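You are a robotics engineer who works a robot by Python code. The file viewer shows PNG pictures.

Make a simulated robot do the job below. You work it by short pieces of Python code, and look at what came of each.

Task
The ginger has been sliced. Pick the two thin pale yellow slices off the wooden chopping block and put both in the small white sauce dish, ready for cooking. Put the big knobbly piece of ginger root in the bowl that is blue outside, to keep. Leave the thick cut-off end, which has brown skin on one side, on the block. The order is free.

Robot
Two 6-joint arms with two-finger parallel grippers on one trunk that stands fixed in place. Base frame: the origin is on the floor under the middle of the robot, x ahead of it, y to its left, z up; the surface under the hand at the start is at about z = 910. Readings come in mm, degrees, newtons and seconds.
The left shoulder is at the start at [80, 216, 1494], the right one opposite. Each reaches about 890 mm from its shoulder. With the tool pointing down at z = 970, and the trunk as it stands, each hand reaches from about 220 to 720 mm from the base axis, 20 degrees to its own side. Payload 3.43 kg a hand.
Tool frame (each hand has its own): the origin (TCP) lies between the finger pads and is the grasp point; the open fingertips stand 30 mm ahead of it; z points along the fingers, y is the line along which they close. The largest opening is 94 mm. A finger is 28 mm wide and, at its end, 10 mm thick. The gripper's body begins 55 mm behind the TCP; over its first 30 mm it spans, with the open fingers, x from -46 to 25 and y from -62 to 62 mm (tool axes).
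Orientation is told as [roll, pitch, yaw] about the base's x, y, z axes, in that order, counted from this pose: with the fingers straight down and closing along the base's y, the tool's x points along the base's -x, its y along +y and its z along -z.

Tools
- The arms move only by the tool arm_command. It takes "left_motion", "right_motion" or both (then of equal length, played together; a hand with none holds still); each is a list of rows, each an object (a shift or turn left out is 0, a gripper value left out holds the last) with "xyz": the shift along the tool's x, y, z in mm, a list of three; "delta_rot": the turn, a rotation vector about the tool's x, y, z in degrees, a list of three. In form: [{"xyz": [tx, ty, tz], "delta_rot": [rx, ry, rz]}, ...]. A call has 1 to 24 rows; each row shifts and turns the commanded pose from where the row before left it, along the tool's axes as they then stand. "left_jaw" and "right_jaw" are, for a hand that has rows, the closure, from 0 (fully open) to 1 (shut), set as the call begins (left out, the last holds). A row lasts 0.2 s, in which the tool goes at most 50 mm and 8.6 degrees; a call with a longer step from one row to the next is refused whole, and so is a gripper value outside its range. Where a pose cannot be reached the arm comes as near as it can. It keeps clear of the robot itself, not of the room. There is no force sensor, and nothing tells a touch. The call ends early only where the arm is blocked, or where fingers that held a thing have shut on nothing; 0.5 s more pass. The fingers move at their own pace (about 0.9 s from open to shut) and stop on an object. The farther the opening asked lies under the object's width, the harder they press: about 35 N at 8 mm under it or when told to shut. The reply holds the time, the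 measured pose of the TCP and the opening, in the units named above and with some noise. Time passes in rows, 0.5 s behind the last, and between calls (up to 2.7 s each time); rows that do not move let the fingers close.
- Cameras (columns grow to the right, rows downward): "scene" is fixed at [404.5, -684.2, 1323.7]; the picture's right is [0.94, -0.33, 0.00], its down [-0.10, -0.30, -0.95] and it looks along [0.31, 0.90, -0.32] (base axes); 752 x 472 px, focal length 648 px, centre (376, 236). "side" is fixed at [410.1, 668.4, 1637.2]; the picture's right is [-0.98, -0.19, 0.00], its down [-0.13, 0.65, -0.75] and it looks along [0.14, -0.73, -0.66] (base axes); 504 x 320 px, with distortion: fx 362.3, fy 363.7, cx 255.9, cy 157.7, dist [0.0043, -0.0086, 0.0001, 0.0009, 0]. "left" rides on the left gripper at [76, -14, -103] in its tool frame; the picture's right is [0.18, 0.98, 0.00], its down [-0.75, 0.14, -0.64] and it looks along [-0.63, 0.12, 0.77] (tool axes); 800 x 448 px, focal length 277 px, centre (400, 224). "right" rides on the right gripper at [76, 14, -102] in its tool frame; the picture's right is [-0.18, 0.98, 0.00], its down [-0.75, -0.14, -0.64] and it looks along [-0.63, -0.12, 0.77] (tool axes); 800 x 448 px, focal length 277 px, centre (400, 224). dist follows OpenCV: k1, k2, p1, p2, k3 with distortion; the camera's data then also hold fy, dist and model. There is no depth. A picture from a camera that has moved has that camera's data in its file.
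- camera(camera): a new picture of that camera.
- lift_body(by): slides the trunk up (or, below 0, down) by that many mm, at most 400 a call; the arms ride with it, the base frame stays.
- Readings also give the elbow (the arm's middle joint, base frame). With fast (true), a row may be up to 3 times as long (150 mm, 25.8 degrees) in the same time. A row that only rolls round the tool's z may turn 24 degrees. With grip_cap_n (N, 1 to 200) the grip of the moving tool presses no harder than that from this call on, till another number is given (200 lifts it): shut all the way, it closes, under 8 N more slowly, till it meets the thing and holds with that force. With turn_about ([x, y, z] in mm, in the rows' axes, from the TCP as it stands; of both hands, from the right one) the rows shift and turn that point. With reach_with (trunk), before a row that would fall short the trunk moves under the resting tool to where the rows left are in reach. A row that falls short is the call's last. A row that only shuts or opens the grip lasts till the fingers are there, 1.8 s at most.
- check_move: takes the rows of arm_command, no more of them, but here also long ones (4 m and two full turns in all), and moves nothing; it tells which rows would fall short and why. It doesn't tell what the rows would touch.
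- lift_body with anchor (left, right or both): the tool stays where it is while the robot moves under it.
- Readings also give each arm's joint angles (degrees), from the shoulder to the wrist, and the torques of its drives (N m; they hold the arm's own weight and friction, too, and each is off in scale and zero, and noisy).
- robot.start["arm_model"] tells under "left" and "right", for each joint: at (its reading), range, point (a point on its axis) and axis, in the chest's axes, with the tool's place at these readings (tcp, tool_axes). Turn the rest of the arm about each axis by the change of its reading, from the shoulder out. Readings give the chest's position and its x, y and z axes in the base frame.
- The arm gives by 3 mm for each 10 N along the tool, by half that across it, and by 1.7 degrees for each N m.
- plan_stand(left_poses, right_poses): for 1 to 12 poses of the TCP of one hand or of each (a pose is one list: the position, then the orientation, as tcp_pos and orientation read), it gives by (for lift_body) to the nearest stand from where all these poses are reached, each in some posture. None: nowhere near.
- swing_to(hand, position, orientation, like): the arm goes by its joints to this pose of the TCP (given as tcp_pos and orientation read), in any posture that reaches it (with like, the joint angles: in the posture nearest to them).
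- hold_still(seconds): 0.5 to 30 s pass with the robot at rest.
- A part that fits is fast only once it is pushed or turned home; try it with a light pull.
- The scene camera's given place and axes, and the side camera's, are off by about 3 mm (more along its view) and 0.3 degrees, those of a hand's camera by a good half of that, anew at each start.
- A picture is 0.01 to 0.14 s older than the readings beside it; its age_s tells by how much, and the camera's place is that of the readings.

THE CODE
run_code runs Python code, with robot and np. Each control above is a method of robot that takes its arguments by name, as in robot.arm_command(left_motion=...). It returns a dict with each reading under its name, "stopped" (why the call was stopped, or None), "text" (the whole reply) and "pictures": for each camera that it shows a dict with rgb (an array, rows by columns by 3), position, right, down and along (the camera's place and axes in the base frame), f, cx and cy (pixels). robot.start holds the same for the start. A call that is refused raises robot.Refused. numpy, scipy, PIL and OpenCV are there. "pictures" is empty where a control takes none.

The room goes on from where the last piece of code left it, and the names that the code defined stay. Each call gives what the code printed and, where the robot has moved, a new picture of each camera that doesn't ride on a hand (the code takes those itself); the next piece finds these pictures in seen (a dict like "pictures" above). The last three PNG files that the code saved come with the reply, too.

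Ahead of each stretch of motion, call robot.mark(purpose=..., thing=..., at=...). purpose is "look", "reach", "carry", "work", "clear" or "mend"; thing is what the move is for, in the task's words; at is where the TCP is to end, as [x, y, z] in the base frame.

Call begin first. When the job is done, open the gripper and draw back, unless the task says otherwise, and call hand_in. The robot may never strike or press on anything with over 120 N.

Request:
begin()

```text
The code runs in /workdir/runs/start0.
t: 0.0
left_tcp_pos: [683.1, 215.8, 1170.1]
left_orientation: [0.0, 0.0, 0.0]
left_finger_gap: 93.9
left_joint angles: [0.0, 48.6, 0.0, 65.1, 0.0, -113.7, 0.0]
left_joint torques: [-0.51, 20.93, 0.94, 6.76, 0.04, -0.02, -0.03]
left_elbow: [374.7, 215.8, 1285.2]
right_tcp_pos: [682.1, -216.3, 1162.5]
right_orientation: [0.0, 0.0, 0.1]
right_finger_gap: 94.2
right_joint angles: [0.0, 48.1, 0.0, 64.5, 0.0, -112.6, 0.0]
right_joint torques: [1.68, 21.44, 0.41, 6.17, -0.1, -0.39, -0.21]
right_elbow: [375.8, -216.7, 1280.6]
trunk travel left (down, up): [-825.0, 15.0]
chest position: [0.1, 0.2, 1494.9]
chest axes: [[1.0, 0.0, -0.0003], [0.0, 1.0, 0.0], [0.0003, 0.0, 1.0]]
at 0 s; pictures: scene, side
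```

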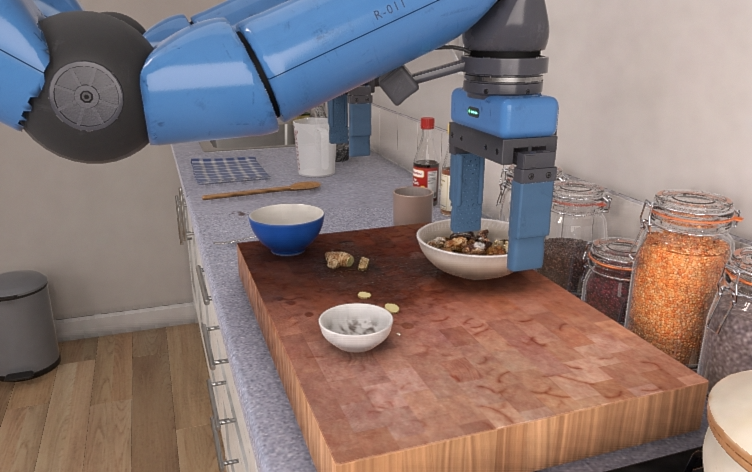

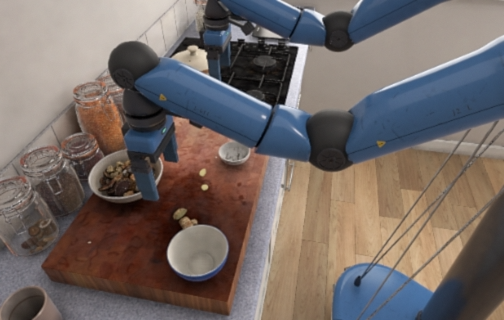

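```python
from PIL import Image
import cv2
print(robot.start.keys())
print(robot.start['arm_model'])
P={}
for c in ['scene','side','left','right']:
    r=robot.camera(camera=c)
    p=r['pictures'][c];P[c]=p
    print(c,{k:v for k,v in p.items() if k!='rgb'})
def save(p,name,box=None,s=1):
    im=Image.fromarray(np.asarray(p['rgb']).astype(np.uint8))
    if box: im=im.crop(box)
    im=im.resize((int(im.width*s),int(im.height*s)),Image.BICUBIC)
    im.save(name)
save(P['scene'],'a.png',(230,180,450,370),5)
save(P['left'],'b.png',None,1.5)
save(P['right'],'c.png',None,1.5)
```

```text
dict_keys(['stopped', 'text', 't', 'left_tcp_pos', 'left_orientation', 'left_finger_gap', 'left_joint angles', 'left_joint torques', 'left_elbow', 'right_tcp_pos', 'right_orientation', 'right_finger_gap', 'right_joint angles', 'right_joint torques', 'right_elbow', 'trunk travel left (down, up)', 'chest position', 'chest axes', 'pictures', 'arm_model'])
{'left': {'at': [0.0, 48.62, 0.0, 65.07, 0.0, -113.69, 0.01], 'range': [[-107.0, 107.0], [-66.0, 124.0], [0.0, 0.0], [2.0, 147.0], [-164.0, 164.0], [-115.0, 115.0], [-172.0, 172.0]], 'point': [[79.4, 215.6, 102.1], [79.5, 215.6, 0.2], [161.1, 215.6, -71.6], [376.0, 215.6, -211.5], [483.9, 215.6, -204.5], [681.6, 215.6, -117.7], [681.6, 215.6, -187.7]], 'axis': [[-0.0003, 0.0, 1.0], [0.0, -1.0, 0.0], [0.0, 0.0, 0.0], [0.0, -1.0, 0.0], [-0.9156, 0.0, -0.4021], [0.0, -1.0, 0.0], [-0.0003, 0.0, 1.0]], 'slides': [False, False, False, False, False, False, False], 'tcp': [681.7, 215.6, -322.7], 'tool_axes': [[-1.0, -0.0002, -0.0003], [-0.0002, 1.0, 0.0], [0.0003, 0.0, -1.0]]}, 'right': {'at': [-0.01, 48.15, 0.0, 64.46, -0.01, -112.6, -0.02], 'range': [[-107.0, 107.0], [-66.0, 124.0], [0.0, 0.0], [2.0, 147.0], [-164.0, 164.0], [-115.0, 115.0], [-172.0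, 172.0]], 'point': [[79.4, -215.6, 102.1], [79.5, -215.6, 0.2], [160.5, -215.6, -72.3], [374.2, -215.6, -213.9], [482.3, -215.6, -209.0], [681.6, -215.6, -125.9], [681.6, -215.6, -195.9]], 'axis': [[0.0003, 0.0, -1.0], [0.0001, -1.0, 0.0], [0.0, 0.0, 0.0], [0.0001, -1.0, 0.0], [0.923, 0.0001, 0.3847], [0.0, -1.0, 0.0002], [0.0005, -0.0002, -1.0]], 'slides': [False, False, False, False, False, False, False], 'tcp': [681.7, -215.6, -330.9], 'tool_axes': [[-1.0, -0.0003, -0.0005], [-0.0003, 1.0, -0.0002], [0.0005, -0.0002, -1.0]]}}
scene {'position': array([ 404.5, -684.2, 1323.7]), 'right': array([ 0.945 , -0.3271,  0.    ]), 'down': array([-0.1042, -0.3011, -0.9479]), 'along': array([ 0.3101,  0.8957, -0.3186]), 'f': 648.4, 'cx': 376.0, 'cy': 236.0, 'age_s': 0.065}
side {'position': array([ 410.1,  668.4, 1637.2]), 'right': array([-0.9813, -0.1927,  0.    ]), 'down': array([-0.1278,  0.6507, -0.7485]), 'along': array([ 0.1442, -0.7345, -0.6632]), 'f': 362.3, 'cx': 255.9, 'cy': 157.7, 'fy': 363.7, 'dist': array([ 0.0043, -0.0086,  0.0001,  0.0009,  0.    ]), 'model': 'radial', 'age_s': 0.118}
left {'position': array([ 605.5,  201.6, 1273.4]), 'right': array([-1.858e-01,  9.826e-01,  7.000e-04]), 'down': array([0.7542, 0.1422, 0.6411]), 'along': array([ 0.6298,  0.1197, -0.7674]), 'f': 277.2, 'cx': 400.0, 'cy': 224.0, 'age_s': 0.031}
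right {'position': array([ 605.1, -201. , 1265.4]), 'right': array([ 0.1841,  0.9829, -0.0013]), 'down': array([ 0.7536, -0.1403,  0.6423]), 'along': array([ 0.6311, -0.1192, -0.7665]), 'f': 277.2, 'cx': 400.0, 'cy': 224.0, 'age_s': 0.045}
at 0 s; pictures: a.png, b.png, c.png
```

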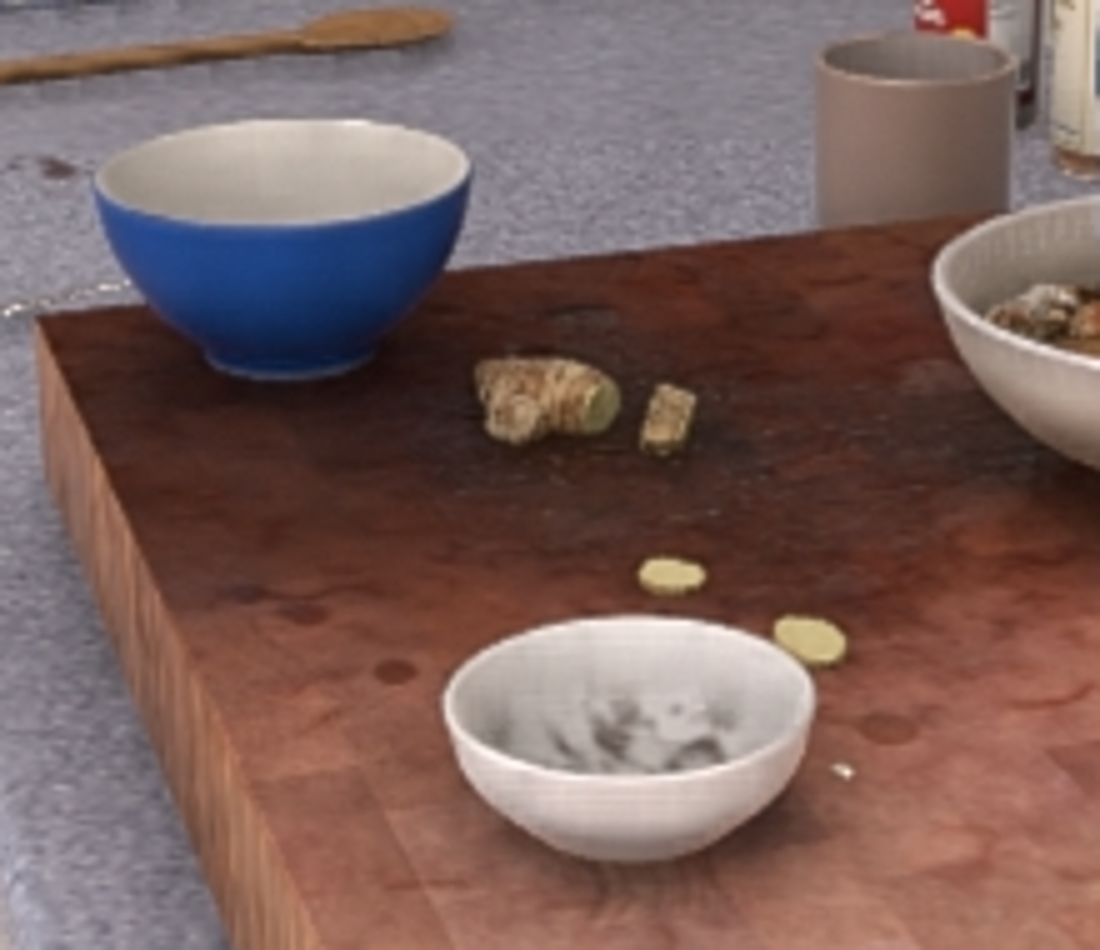

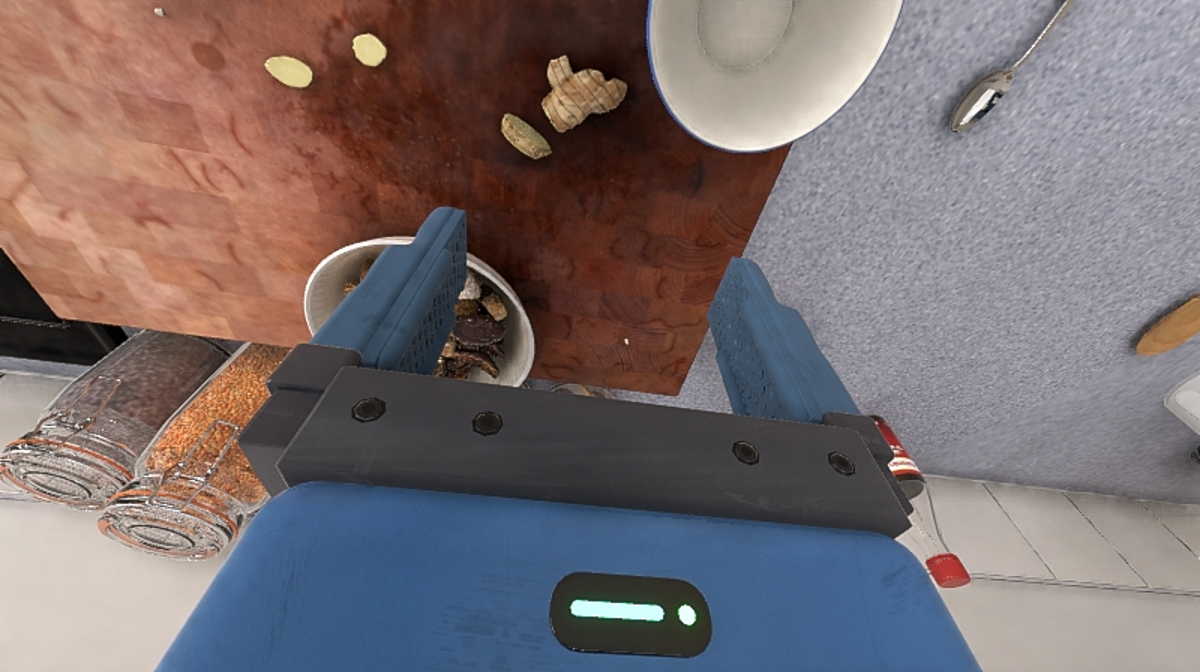

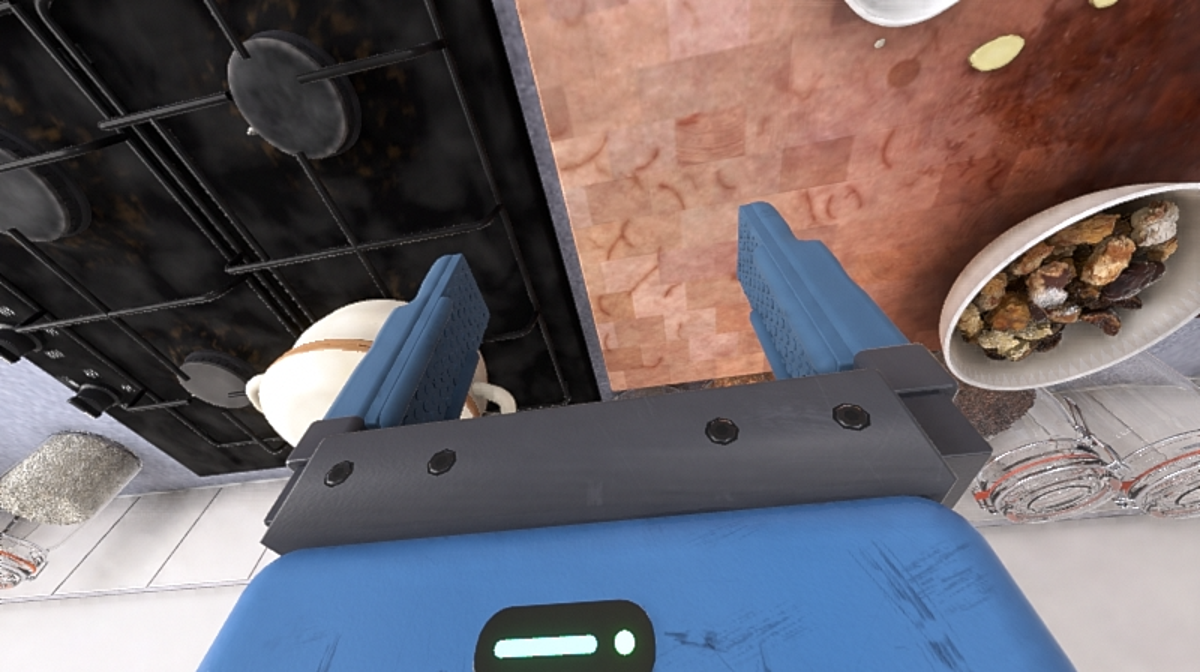

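```python
save(P['left'],'a.png',(80,0,460,130),4)
save(P['side'],'b.png',(150,130,270,300),7)
save(P['right'],'c.png',(540,0,780,100),5)
```

```text
at 0 s; pictures: a.png, b.png, c.png
```

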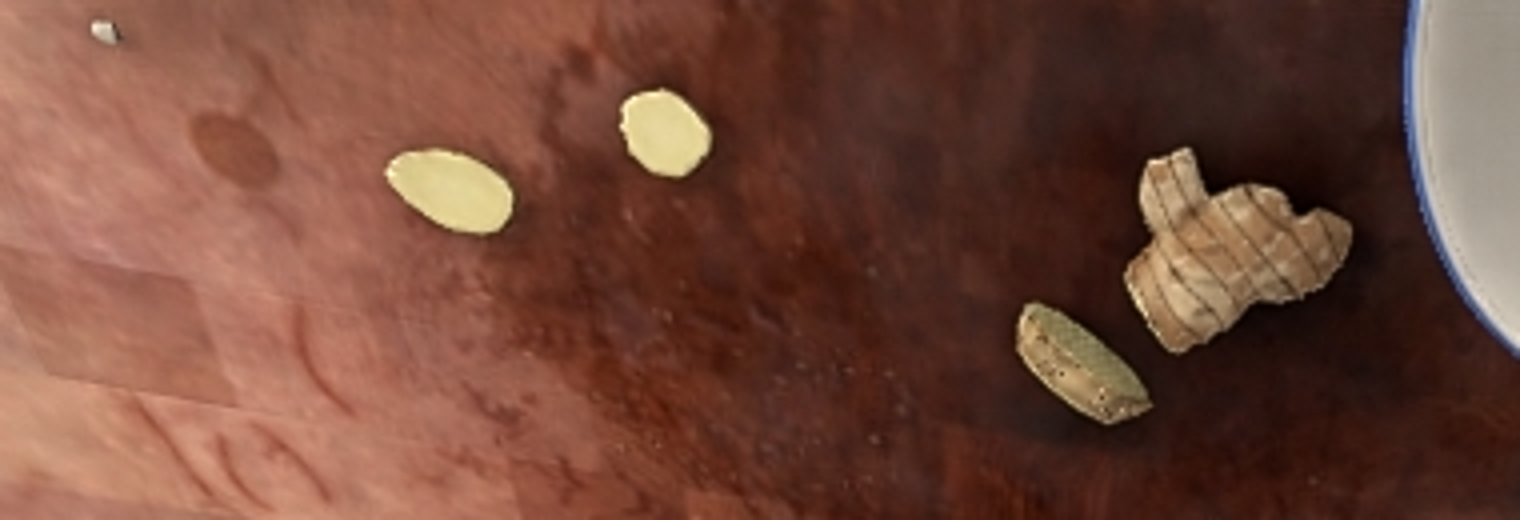

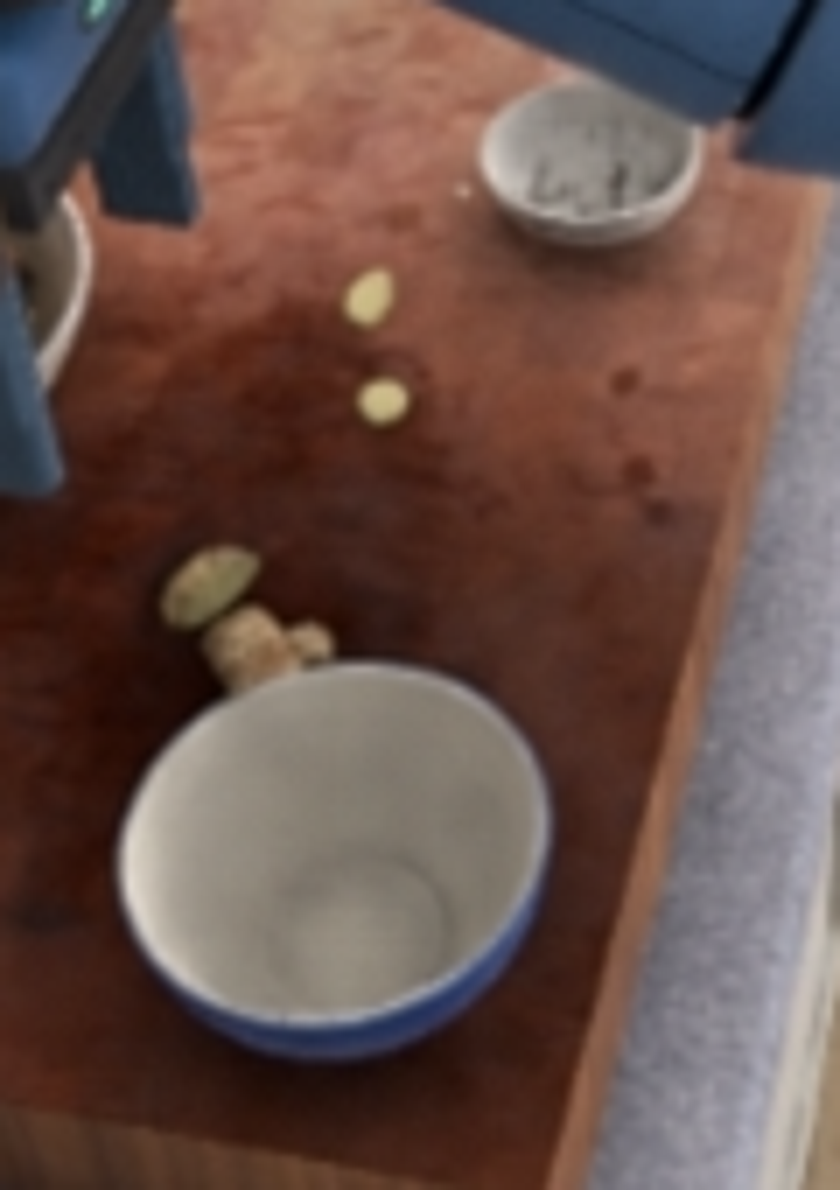

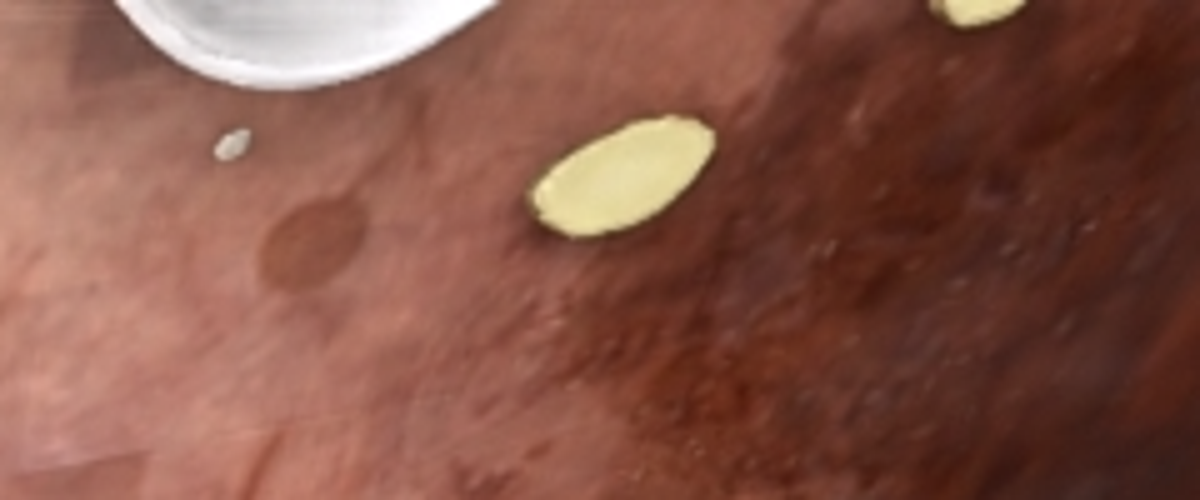

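```python
def ray(p,u,v):
    x=(u-p['cx'])/p['f']; y=(v-p['cy'])/p.get('fy',p['f'])
    if 'dist' in p:
        K=np.array([[p['f'],0,p['cx']],[0,p['fy'],p['cy']],[0,0,1]])
        x,y=cv2.undistortPoints(np.array([[[u,v]]],float),K,np.array(p['dist']))[0,0]
    d=np.array(p['along'])+x*np.array(p['right'])+y*np.array(p['down'])
    return np.array(p['position'],float),d/np.linalg.norm(d)
def tri(obs):
    A=np.zeros((3,3));b=np.zeros(3);R=[ray(*o) for o in obs]
    for o,d in R:
        M=np.eye(3)-np.outer(d,d);A+=M;b+=M@o
    X=np.linalg.solve(A,b)
    return X.round(1),[round(float(np.linalg.norm(np.cross(X-o,d))),1) for o,d in R]
def onz(p,u,v,z):
    o,d=ray(p,u,v);return o+d*(z-o[2])/d[2]
def proj(p,X):
    d=np.asarray(X,float)-p['position'];z=d@p['along']
    return np.stack([p['cx']+p['f']*(d@p['right'])/z,p['cy']+p.get('fy',p['f'])*(d@p['down'])/z],-1)
L=lambda u,v:(P['left'],80+u/4,v/4)
S=lambda u,v:(P['scene'],230+u/5,180+v/5)
D=lambda u,v:(P['side'],150+u/7,130+v/7)
R_=lambda u,v:(P['right'],540+u/5,v/5)
print('sliceA',tri([L(451,191),S(810,638),D(370,296),R_(624,176)]), tri([L(451,191),R_(624,176)]))
print('sliceB',tri([L(665,133),S(672,573),D(383,401)]))
print('crumb',tri([L(105,32),S(843,771),D(463,190),R_(232,145)]),tri([L(105,32),R_(232,145)]))
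print('spot',tri([L(236,150),S(886,728),D(403,216),R_(313,243)]),tri([L(236,150),R_(313,243)]))
print('end',tri([L(1083,363),S(668,418),D(210,587)]))
print('root',tri([L(1230,255),S(550,392),D(255,655)]))
```

```text
sliceA (array([676.4,  21.6, 974.8]), [2.7, 5.8, 3.9, 1.5]) (array([677.9,  21.5, 972.8]), [1.5, 1.5])
sliceB (array([655.7,  72.8, 975.5]), [2.5, 5.7, 3.4])
crumb (array([659.6, -45.3, 972.1]), [3.1, 5.6, 3.9, 1.5]) (array([661.2, -45.5, 969.7]), [1.5, 1.5])
spot (array([678. , -26.6, 971.5]), [2.7, 5.7, 4.4, 1.9]) (array([679.5, -27. , 968.8]), [1.4, 1.4])
end (array([685.2, 168.9, 980.7]), [2.1, 4.9, 2.9])
root (array([657.2, 198.2, 983.6]), [1.7, 5.5, 6.0])
at 0 s; pictures: none, as the robot has not moved
```

```python
from PIL import ImageDraw
from scipy.optimize import least_squares
def top(p,z,xr,yr,s,name,grid=10,draw=None):
    xs=np.arange(xr[1],xr[0],-1/s)-0.5/s; ys=np.arange(yr[1],yr[0],-1/s)-0.5/s
    X,Y=np.meshgrid(xs,ys,indexing='ij')
    uv=proj(p,np.stack([X,Y,np.full_like(X,z)],-1))-0.5
    im=cv2.remap(np.asarray(p['rgb']).astype(np.uint8),uv[...,0].astype(np.float32),uv[...,1].astype(np.float32),cv2.INTER_CUBIC)
    im=Image.fromarray(im);d=ImageDraw.Draw(im,'RGBA')
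    f=lambda x,y:((yr[1]-y)*s,(xr[1]-x)*s)
    if grid:
        for x in range(int(np.ceil(xr[0]/grid))*grid,int(xr[1])+1,grid):
            d.line([f(x,yr[0]),f(x,yr[1])],fill=(0,255,255,50));d.text(f(x,yr[1]),str(x),fill='white')
        for y in range(int(np.ceil(yr[0]/grid))*grid,int(yr[1])+1,grid):
            d.line([f(xr[0],y),f(xr[1],y)],fill=(0,255,255,50));d.text(f(xr[0]+3,y),str(y),fill='white')
    if draw:
        for pl in draw: d.line([f(*q[:2]) for q in pl],fill=(0,255,0,255))
    if name: im.save(name)
    return im
top(P['left'],983,(610,720),(140,260),8,'a.png')
top(P['left'],974,(630,710),(-10,100),8,'b.png')
def fitrim(obs,c0):
    def res(c):
        return [np.hypot(*(onz(*o,c[2])[:2]-c[:2]))-c[3] for o in obs]
    r=least_squares(res,c0);return r.x.round(1),r.fun.round(1)
print('blue',fitrim([S(95,183),S(470,170),S(290,120),S(280,224),S(150,213),S(420,205),D(120,870),D(550,830),D(360,662),D(320,1022),D(180,735),D(490,700),D(470,965),(P['left'],650/1.5,30/1.5),(P['left'],740/1.5,151/1.5),(P['left'],897/1.5,10/1.5),(P['left'],840/1.5,102/1.5)],[610,300,1040,65]))
print('dish',fitrim([S(444,705),S(816,695),S(630,617),S(630,781),S(500,760),S(760,755),D(481,155),D(702,150),D(590,222),D(580,80),R_(280,88),R_(118,0),R_(497,0)],[600,-70,1000,45]))
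```

```text
blue (array([ 597.5,  282.6, 1032.4,   58.4]), array([ 6.2, -6.1, -1.3, -0.6,  3.4, -2.7,  5.3, -2.6,  0.2,  0.8,  3.8,
       -1.3, -2.3, -0.5,  3.1, -3.7, -1.8]))
dish (array([ 604.7,  -49.7, 1001.8,   42.6]), array([ 3.6, -4.8, -1.6,  0.7,  3.2, -2.8,  4.9, -5.2, -1.7,  1.9,  0.7,
        0.6,  0.5]))
at 0 s; pictures: a.png, b.png
```

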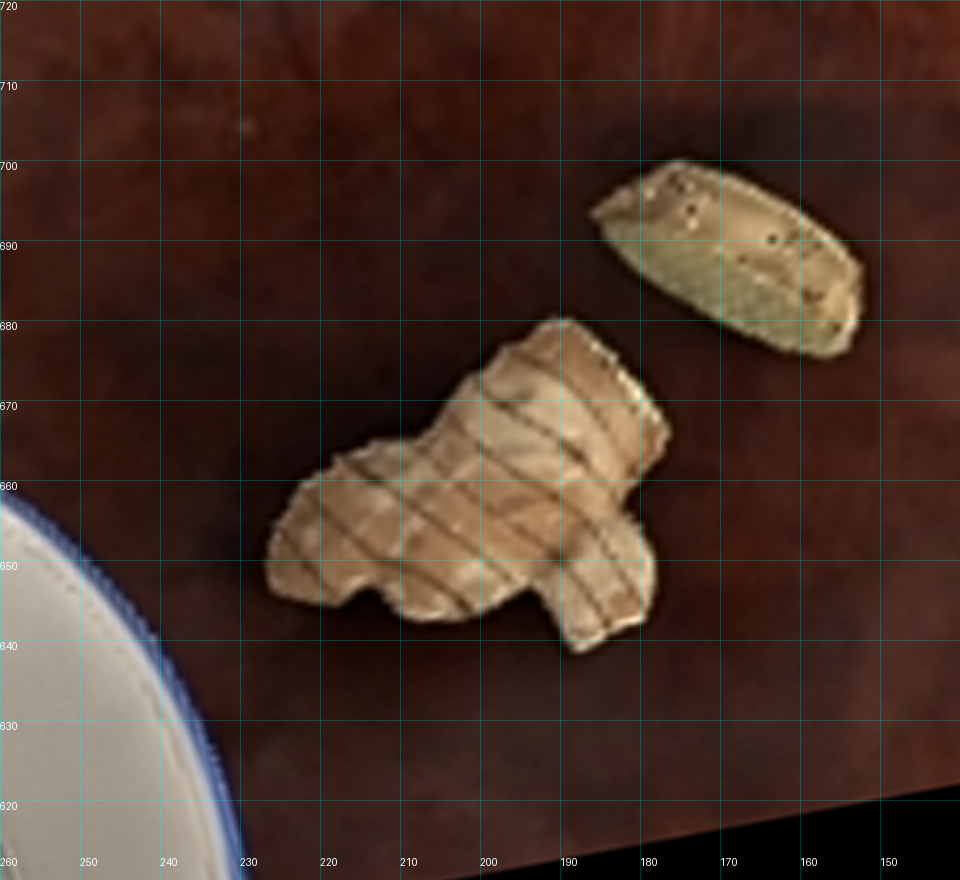

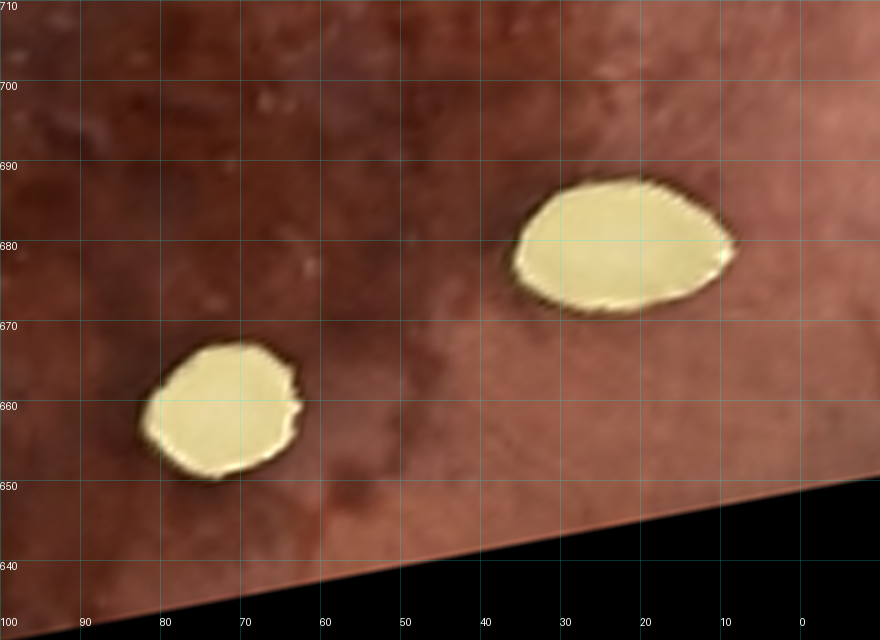

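```python
from scipy.spatial.transform import Rotation as Rot, Slerp
from scipy.interpolate import PchipInterpolator
sc=lambda u,v:(P['scene'],u,v)
print('mush',fitrim([sc(416.5,234),sc(450,219),sc(470,256),(P['left'],304/1.5,300/1.5),(P['left'],385/1.5,237/1.5),(P['left'],535/1.5,345/1.5),(P['right'],942/1.5,335/1.5),(P['right'],1150/1.5,185/1.5),(P['right'],1010/1.5,389/1.5),(P['side'],89,180),(P['side'],115,197),(P['side'],163,167)],[790,90,1030,80]))
R0=np.diag([-1.,1,-1])
def Rof(o): return Rot.from_euler('xyz',o,degrees=True).as_matrix()@R0
def rows_from(poses,p0,Rm):
    rows=[]
    for p,Rn in poses:
        rows.append({'xyz':(Rm.T@(np.array(p)-p0)).tolist(),'delta_rot':Rot.from_matrix(Rm.T@Rn).as_rotvec(degrees=True).tolist()})
        p0=np.array(p,float);Rm=Rn
    return rows
def read(n=8,cam='left'):
    rs=[robot.camera(camera=cam) for _ in range(n)]
    return rs
r=robot.camera(camera='left');print(r['text'])
ps=[[657,194,1065,0,0,-58],[657,194,1003,0,0,-58],[657,194,1080,0,0,-58],[600,282,1080,0,0,-58],[600,282,1015,0,0,-58],[600,282,1080,0,0,-58],[659,72,1040,0,0,-65],[659,72,1000,0,0,-65],[605,-50,1050,0,0,-80],[679,22,1030,0,0,-90],[679,22,1000,0,0,-90]]
print(robot.plan_stand(left_poses=ps))
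print(robot.check_move(left_motion=rows_from([(q[:3],Rof(q[3:])) for q in ps],np.array(robot.start['left_tcp_pos']),Rof([0,0,0])))['text'])
```

```text
mush (array([ 837.4,  104.1, 1026.3,   87.5]), array([ 5.2,  1.5,  1.4, -4.1, -0.7,  0.6,  3.8,  2.1, -1.7,  3. , -6.6,
       -4.4]))
taken
{'stopped': None, 'text': 'by: None', 'by': None, 'pictures': {}}
left hand would fall short: row 11 (row 11: the arm is stretched; short by 17.0 mm and 0.0 degrees; the last pose is in reach with the trunk moved by -50.0 mm; with reach_with the robot looks for a place from which the rows are in reach)
at 0 s; pictures: scene, side
```

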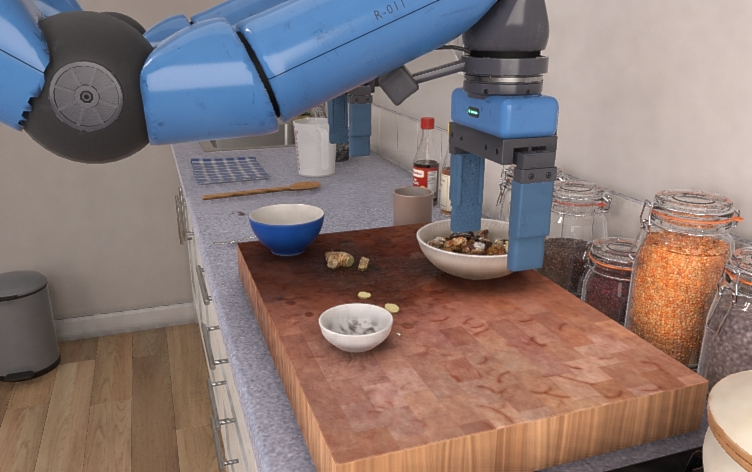

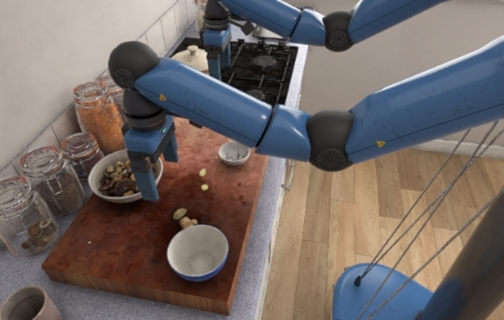

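```python
def snap(cam='left',n=8):
    ps=[robot.camera(camera=cam)['pictures'][cam] for _ in range(n)]
    q=dict(ps[-1])
    q['rgb']=np.mean([np.asarray(p['rgb'],float) for p in ps],0).round().astype(np.uint8)
    for k in ['position','right','down','along']: q[k]=np.mean([p[k] for p in ps],0)
    q['sd']=np.std([p['position'] for p in ps],0)
    return q
V={'l0':snap('left'),'r0':snap('right'),'s0':snap('scene'),'d0':snap('side')}
print(V['l0']['position'],V['l0']['sd'])
cur={'p':np.array([682.3,215.8,1170.5]),'yaw':0.0}
def path(wps,n):
    # smooth path through waypoints [x,y,z,yaw]; ease in and out
    W=np.array([list(cur['p'])+[cur['yaw']]]+[list(w) for w in wps],float)
    seg=np.sqrt((np.diff(W[:,:3],axis=0)**2).sum(1)+(3*np.diff(W[:,3]))**2)
    s=np.r_[0,np.cumsum(seg)]/seg.sum()
    f=PchipInterpolator(s,W)
    v=np.minimum(1,np.minimum(np.arange(n)+0.8,n-np.arange(n)-0.4)/2.2)
    t=np.cumsum(v)/v.sum()
    return f(np.clip(t,0,1))
def go(wps,n,jaw=None,check=False,**kw):
    Q=path(wps,n)
    rows=rows_from([(q[:3],Rof([0,0,q[3]])) for q in Q],cur['p'],Rof([0,0,cur['yaw']]))
    if check:
        print(Q.round(1));print(robot.check_move(left_motion=rows)['text']);return
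    if jaw is not None: kw['left_jaw']=jaw
    r=robot.arm_command(left_motion=rows,**kw)
    cur['p']=Q[-1,:3].copy();cur['yaw']=Q[-1,3]
    show(r);return r
def show(r):
    print('stopped',r['stopped'],'| cmd',cur['p'].round(1),round(cur['yaw'],1))
    for k in ['t','left_tcp_pos','left_orientation','left_finger_gap','left_joint angles','left_joint torques','chest position']: print('  ',k,r.get(k))
J=lambda gap:1-gap/94.
robot.mark(purpose='reach',thing='big knobbly piece of ginger root',at=[657,194,1003])
r=go([[657,194,1062,-58]],10,jaw=J(58))
V['l1']=snap();print(V['l1']['position'],V['l1']['sd'])
save(V['l1'],'a.png',None,1.5)
top(V['l1'],983,(610,720),(140,260),8,'b.png')
```

```text
[ 605.5  201.6 1273.4] [0.00000000e+00 2.84217094e-14 2.27373675e-13]
stopped None | cmd [ 657.  194. 1062.] -58.0
   t 2.5
   left_tcp_pos [657.6, 193.4, 1061.7]
   left_orientation [-0.1, 0.0, -58.3]
   left_finger_gap 58.4
   left_joint angles [-2.2, 39.6, 0.0, 62.2, 0.0, -101.9, -56.1]
   left_joint torques [-0.74, 19.97, 1.15, 7.11, -0.01, -0.02, 0.08]
   chest position [0.1, 0.2, 1494.9]
[ 604.4  251.3 1164.3] [0.00000000e+00 2.84217094e-14 0.00000000e+00]
at 3 s; pictures: scene, side, a.png, b.png
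```

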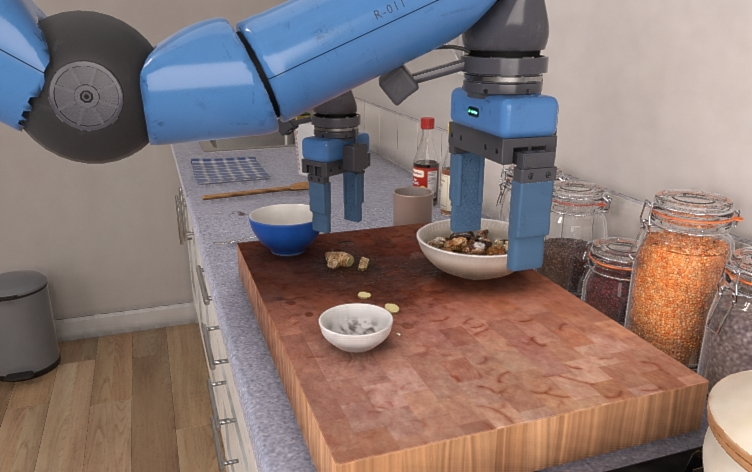

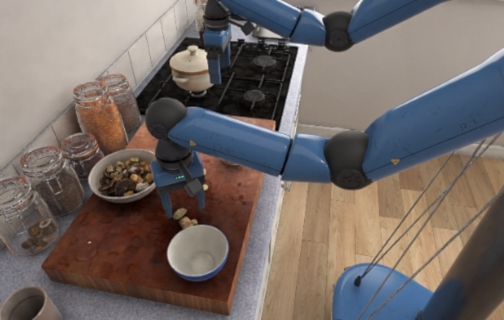

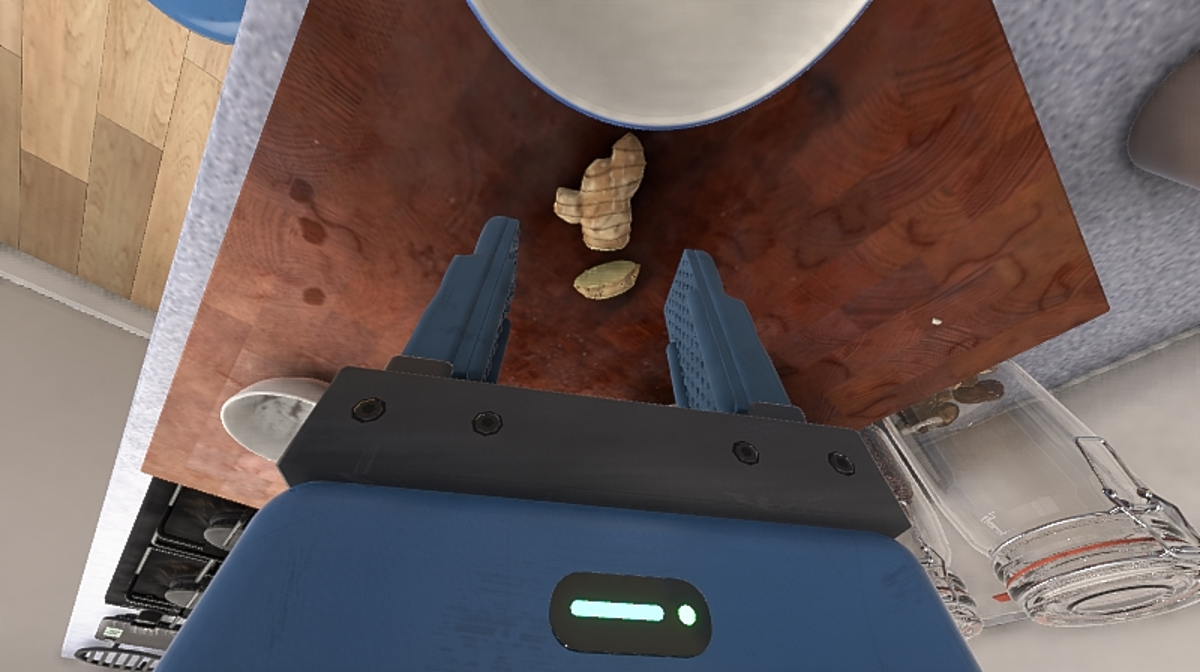

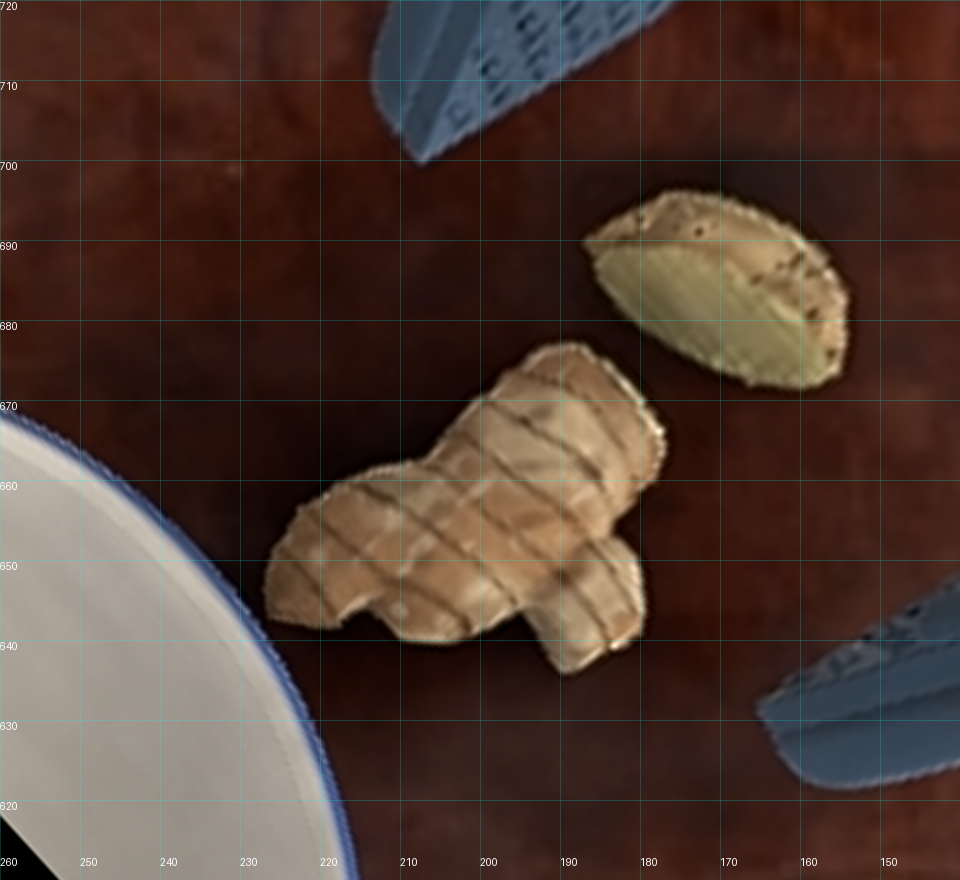

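```python
RD={'l0':robot.start,'l1':r}
def toolcam(p,rd):
    Rm=Rof(rd['left_orientation']);t=np.array(rd['left_tcp_pos'])
    q=dict(p);q['position']=Rm.T@(p['position']-t)
    for k in ['right','down','along']: q[k]=Rm.T@p[k]
    return q
for k in RD:
    q=toolcam(V[k],RD[k]);print(k,[q[j].round(4) for j in ['position','right','down','along']])
print({k:v for k,v in V['l1'].items() if k!='rgb'})
def overlay(p,cam,lines,box,s,name):
    im=Image.fromarray(p['rgb']).crop(box);im=im.resize((im.width*s,im.height*s),Image.BICUBIC);d=ImageDraw.Draw(im)
    for pl in lines:
        uv=(proj(cam,np.array(pl,float))-box[:2])*s
        d.line([tuple(a) for a in uv],fill=(0,255,0))
    im.save(name)
def flines(g):
    o=[]
    for sg in (-1,1):
        y=sg*g/2
        o.append([[14,y,0],[14,y,30],[-14,y,30],[-14,y,0]]);o.append([[14,y,30],[14,y+10*sg,30],[14,y+10*sg,10]])
    return o
TC=toolcam(V['l1'],RD['l1'])
overlay(V['l0'],TC,flines(94),(250,120,550,260),5,'a.png')
overlay(V['l1'],TC,flines(58.2),(250,120,550,260),5,'b.png')
```

```text
l0 [array([  77.6,  -14.2, -103.3]), array([ 1.858e-01,  9.826e-01, -7.000e-04]), array([-0.7542,  0.1422, -0.6411]), array([-0.6298,  0.1197,  0.7674])]
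l1 [array([  77.2171,  -15.0174, -102.5739]), array([1.859e-01, 9.826e-01, 1.000e-04]), array([-0.7543,  0.1429, -0.6408]), array([-0.6295,  0.119 ,  0.7678])]
{'position': array([ 604.4,  251.3, 1164.3]), 'right': array([ 0.7383,  0.6745, -0.0018]), 'down': array([ 0.5189, -0.5661,  0.6405]), 'along': array([ 0.4309, -0.4738, -0.768 ]), 'f': 277.2, 'cx': 400.0, 'cy': 224.0, 'age_s': 0.021, 'sd': array([0.00000000e+00, 2.84217094e-14, 0.00000000e+00])}
at 3 s; pictures: a.png, b.png
```

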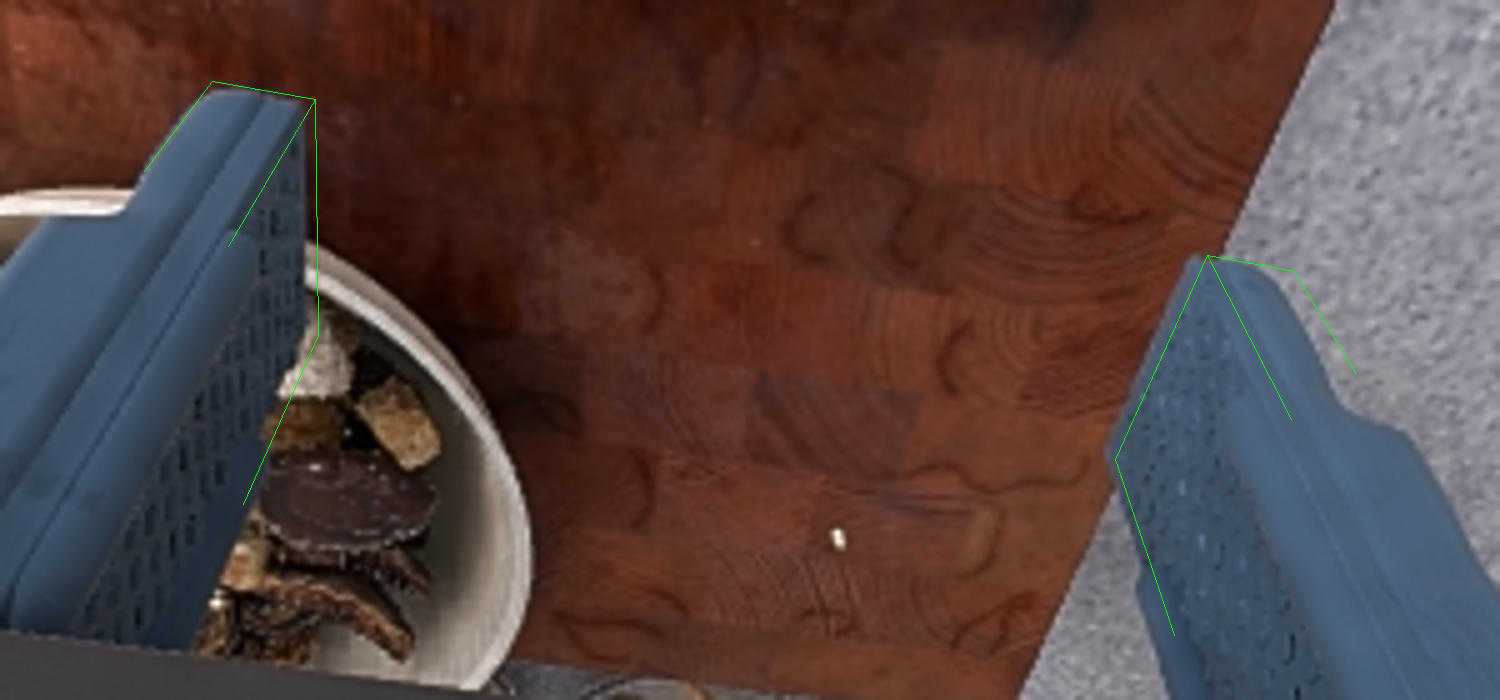

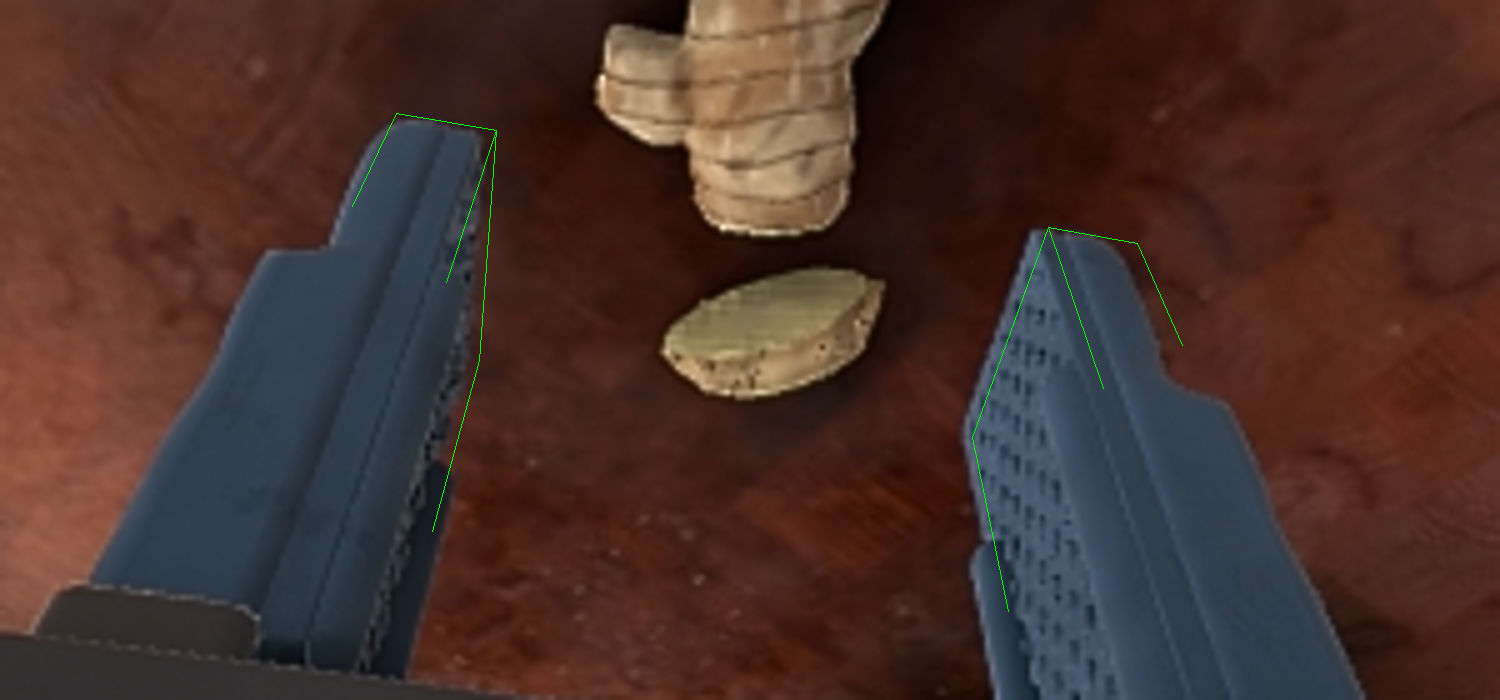

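```python
C_T=np.array([76.2,-14.2,-102.8])
A_T=np.array([[0.1858,0.9826,-0.0003],[-0.7542,0.1425,-0.6410],[-0.6297,0.1194,0.7676]]).T
u_,_,vt=np.linalg.svd(A_T);A_T=u_@vt
def axes(p): 
    A=np.stack([p['right'],p['down'],p['along']],1);u,_,vt=np.linalg.svd(A);return u@vt
def toolpose(p):
    Rm=axes(p)@A_T.T;return p['position']-Rm@C_T,Rm
def corr(p,m):
    t,Rm=toolpose(p);q=dict(p)
    A=Rm@Rot.from_rotvec(m[3:6],degrees=True).as_matrix()@A_T
    q['position']=t+Rm@(C_T+m[:3]);q['right'],q['down'],q['along']=A.T;return q
TN=dict(V['l0']);TN['position']=C_T;TN['right'],TN['down'],TN['along']=A_T.T
def matches(pa,pb,z,xr,yr,s=1.5,half=14,step=14,thr=0.75):
    A=np.array(top(pa,z,xr,yr,s,None,0));B=np.array(top(pb,z,xr,yr,s,None,0))
    def prep(I):
        I=I.astype(np.float32);ok=(I[...,0]>I[...,2]*1.15)&(I[...,0]>I[...,1]*1.15)
        g=np.log(I.mean(2)+10);return cv2.GaussianBlur(g,(0,0),1.0)-cv2.GaussianBlur(g,(0,0),6),ok
    (a,oa),(b,ob)=prep(A),prep(B);h=int(half*s);m=int(9*s);out=[]
    for i in range(h+m,a.shape[0]-h-m,int(step*s)):
        for j in range(h+m,a.shape[1]-h-m,int(step*s)):
            if oa[i-h-m:i+h+m,j-h-m:j+h+m].mean()<0.99 or ob[i-h-m:i+h+m,j-h-m:j+h+m].mean()<0.99: continue
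            c=cv2.matchTemplate(b[i-h-m:i+h+m,j-h-m:j+h+m],a[i-h:i+h,j-h:j+h],cv2.TM_CCOEFF_NORMED)
            k,l=np.unravel_index(c.argmax(),c.shape)
            if c[k,l]<thr or k in(0,2*m) or l in (0,2*m): continue
            dk=0.5*(c[k-1,l]-c[k+1,l])/(c[k-1,l]-2*c[k,l]+c[k+1,l]);dl=0.5*(c[k,l-1]-c[k,l+1])/(c[k,l-1]-2*c[k,l]+c[k,l+1])
            Xa=[xr[1]-i/s,yr[1]-j/s,z];Xb=[xr[1]-(i+k-m+dk)/s,yr[1]-(j+l-m+dl)/s,z]
            out.append(np.r_[proj(pa,Xa),proj(pb,Xb)])
    return np.array(out)
def onzv(p,uv,z):
    d=p['along']+((uv[:,0]-p['cx'])/p['f'])[:,None]*p['right']+((uv[:,1]-p['cy'])/p['f'])[:,None]*p['down']
    return p['position']+d*((z-p['position'][2])/d[:,2])[:,None]
M={('l0','l1'):matches(V['l0'],V['l1'],970,(560,920),(0,360))}
print(len(M['l0','l1']))
F=[([14,-47,30],(302,100)),([14,47,30],(1192,256)),([-14,47,30],(1105,455)),([14,-29.1,30],(480,131)),([14,29.1,30],(1031,229)),([-14,29.1,30],(962,433))]
def fitm():
    def res(x):
        o=[x[:3]/2,x[3:6]/0.2]
        for (a,b),mm in M.items():
            if len(mm)==0: continue
            e=onzv(corr(V[a],x),mm[:,:2],x[6])-onzv(corr(V[b],x),mm[:,2:],x[6])
            o.append(e[:,:2].ravel()/0.6)
        c=corr(TN,x)
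        for X,uv in F: o.append((proj(c,X)-(np.array(uv)/5+[250,120]))/0.6)
        return np.concatenate(o)
    s=least_squares(res,np.r_[np.zeros(6),970],loss='soft_l1')
    print(s.x.round(2),np.sqrt(np.diag(np.linalg.inv(s.jac.T@s.jac))).round(2),'med',np.median(np.abs(s.fun[6:-12])).round(2)*0.6,s.fun[-12:].round(1))
    return s.x
mx=fitm()
for k in ['l0','l1']: print(toolpose(V[k])[0], Rot.from_matrix(toolpose(V[k])[1]@R0).as_euler('xyz',degrees=True))
def foot(c,yaw,g,th=10):
    Rm=Rof([0,0,yaw]);o=[]
    for sg in(-1,1):
        o.append([np.r_[c,0]+Rm@np.array([x,sg*y,0]) for x,y in [(14,g/2),(-14,g/2),(-14,g/2+th),(14,g/2+th),(14,g/2)]])
    return o
top(corr(V['l0'],mx),981,(610,720),(140,260),8,'a.png',draw=foot([653,197],-58,58))
top(corr(V['l1'],mx),981,(610,720),(140,260),8,'b.png',draw=foot([653,197],-58,58))
```

```text
110
[ 2.2500e+00  4.3000e-01 -2.1800e+00  3.0000e-02  1.4000e-01  4.0000e-02
  9.6615e+02] [0.39 0.3  0.41 0.07 0.07 0.17 0.85] med 0.078 [ 2.5  0.9 -1.7 -0.1 -2.   0.6  2.4  0.9 -0.4 -0.2 -1.5  0.6]
[ 681.71082379  215.84200078 1170.61383483] [ 0.02445715 -0.00583751 -0.00141258]
[ 656.31848677  193.83139427 1061.45181049] [-1.28928923e-01  1.24057329e-02 -5.82954405e+01]
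at 3 s; pictures: a.png, b.png
```

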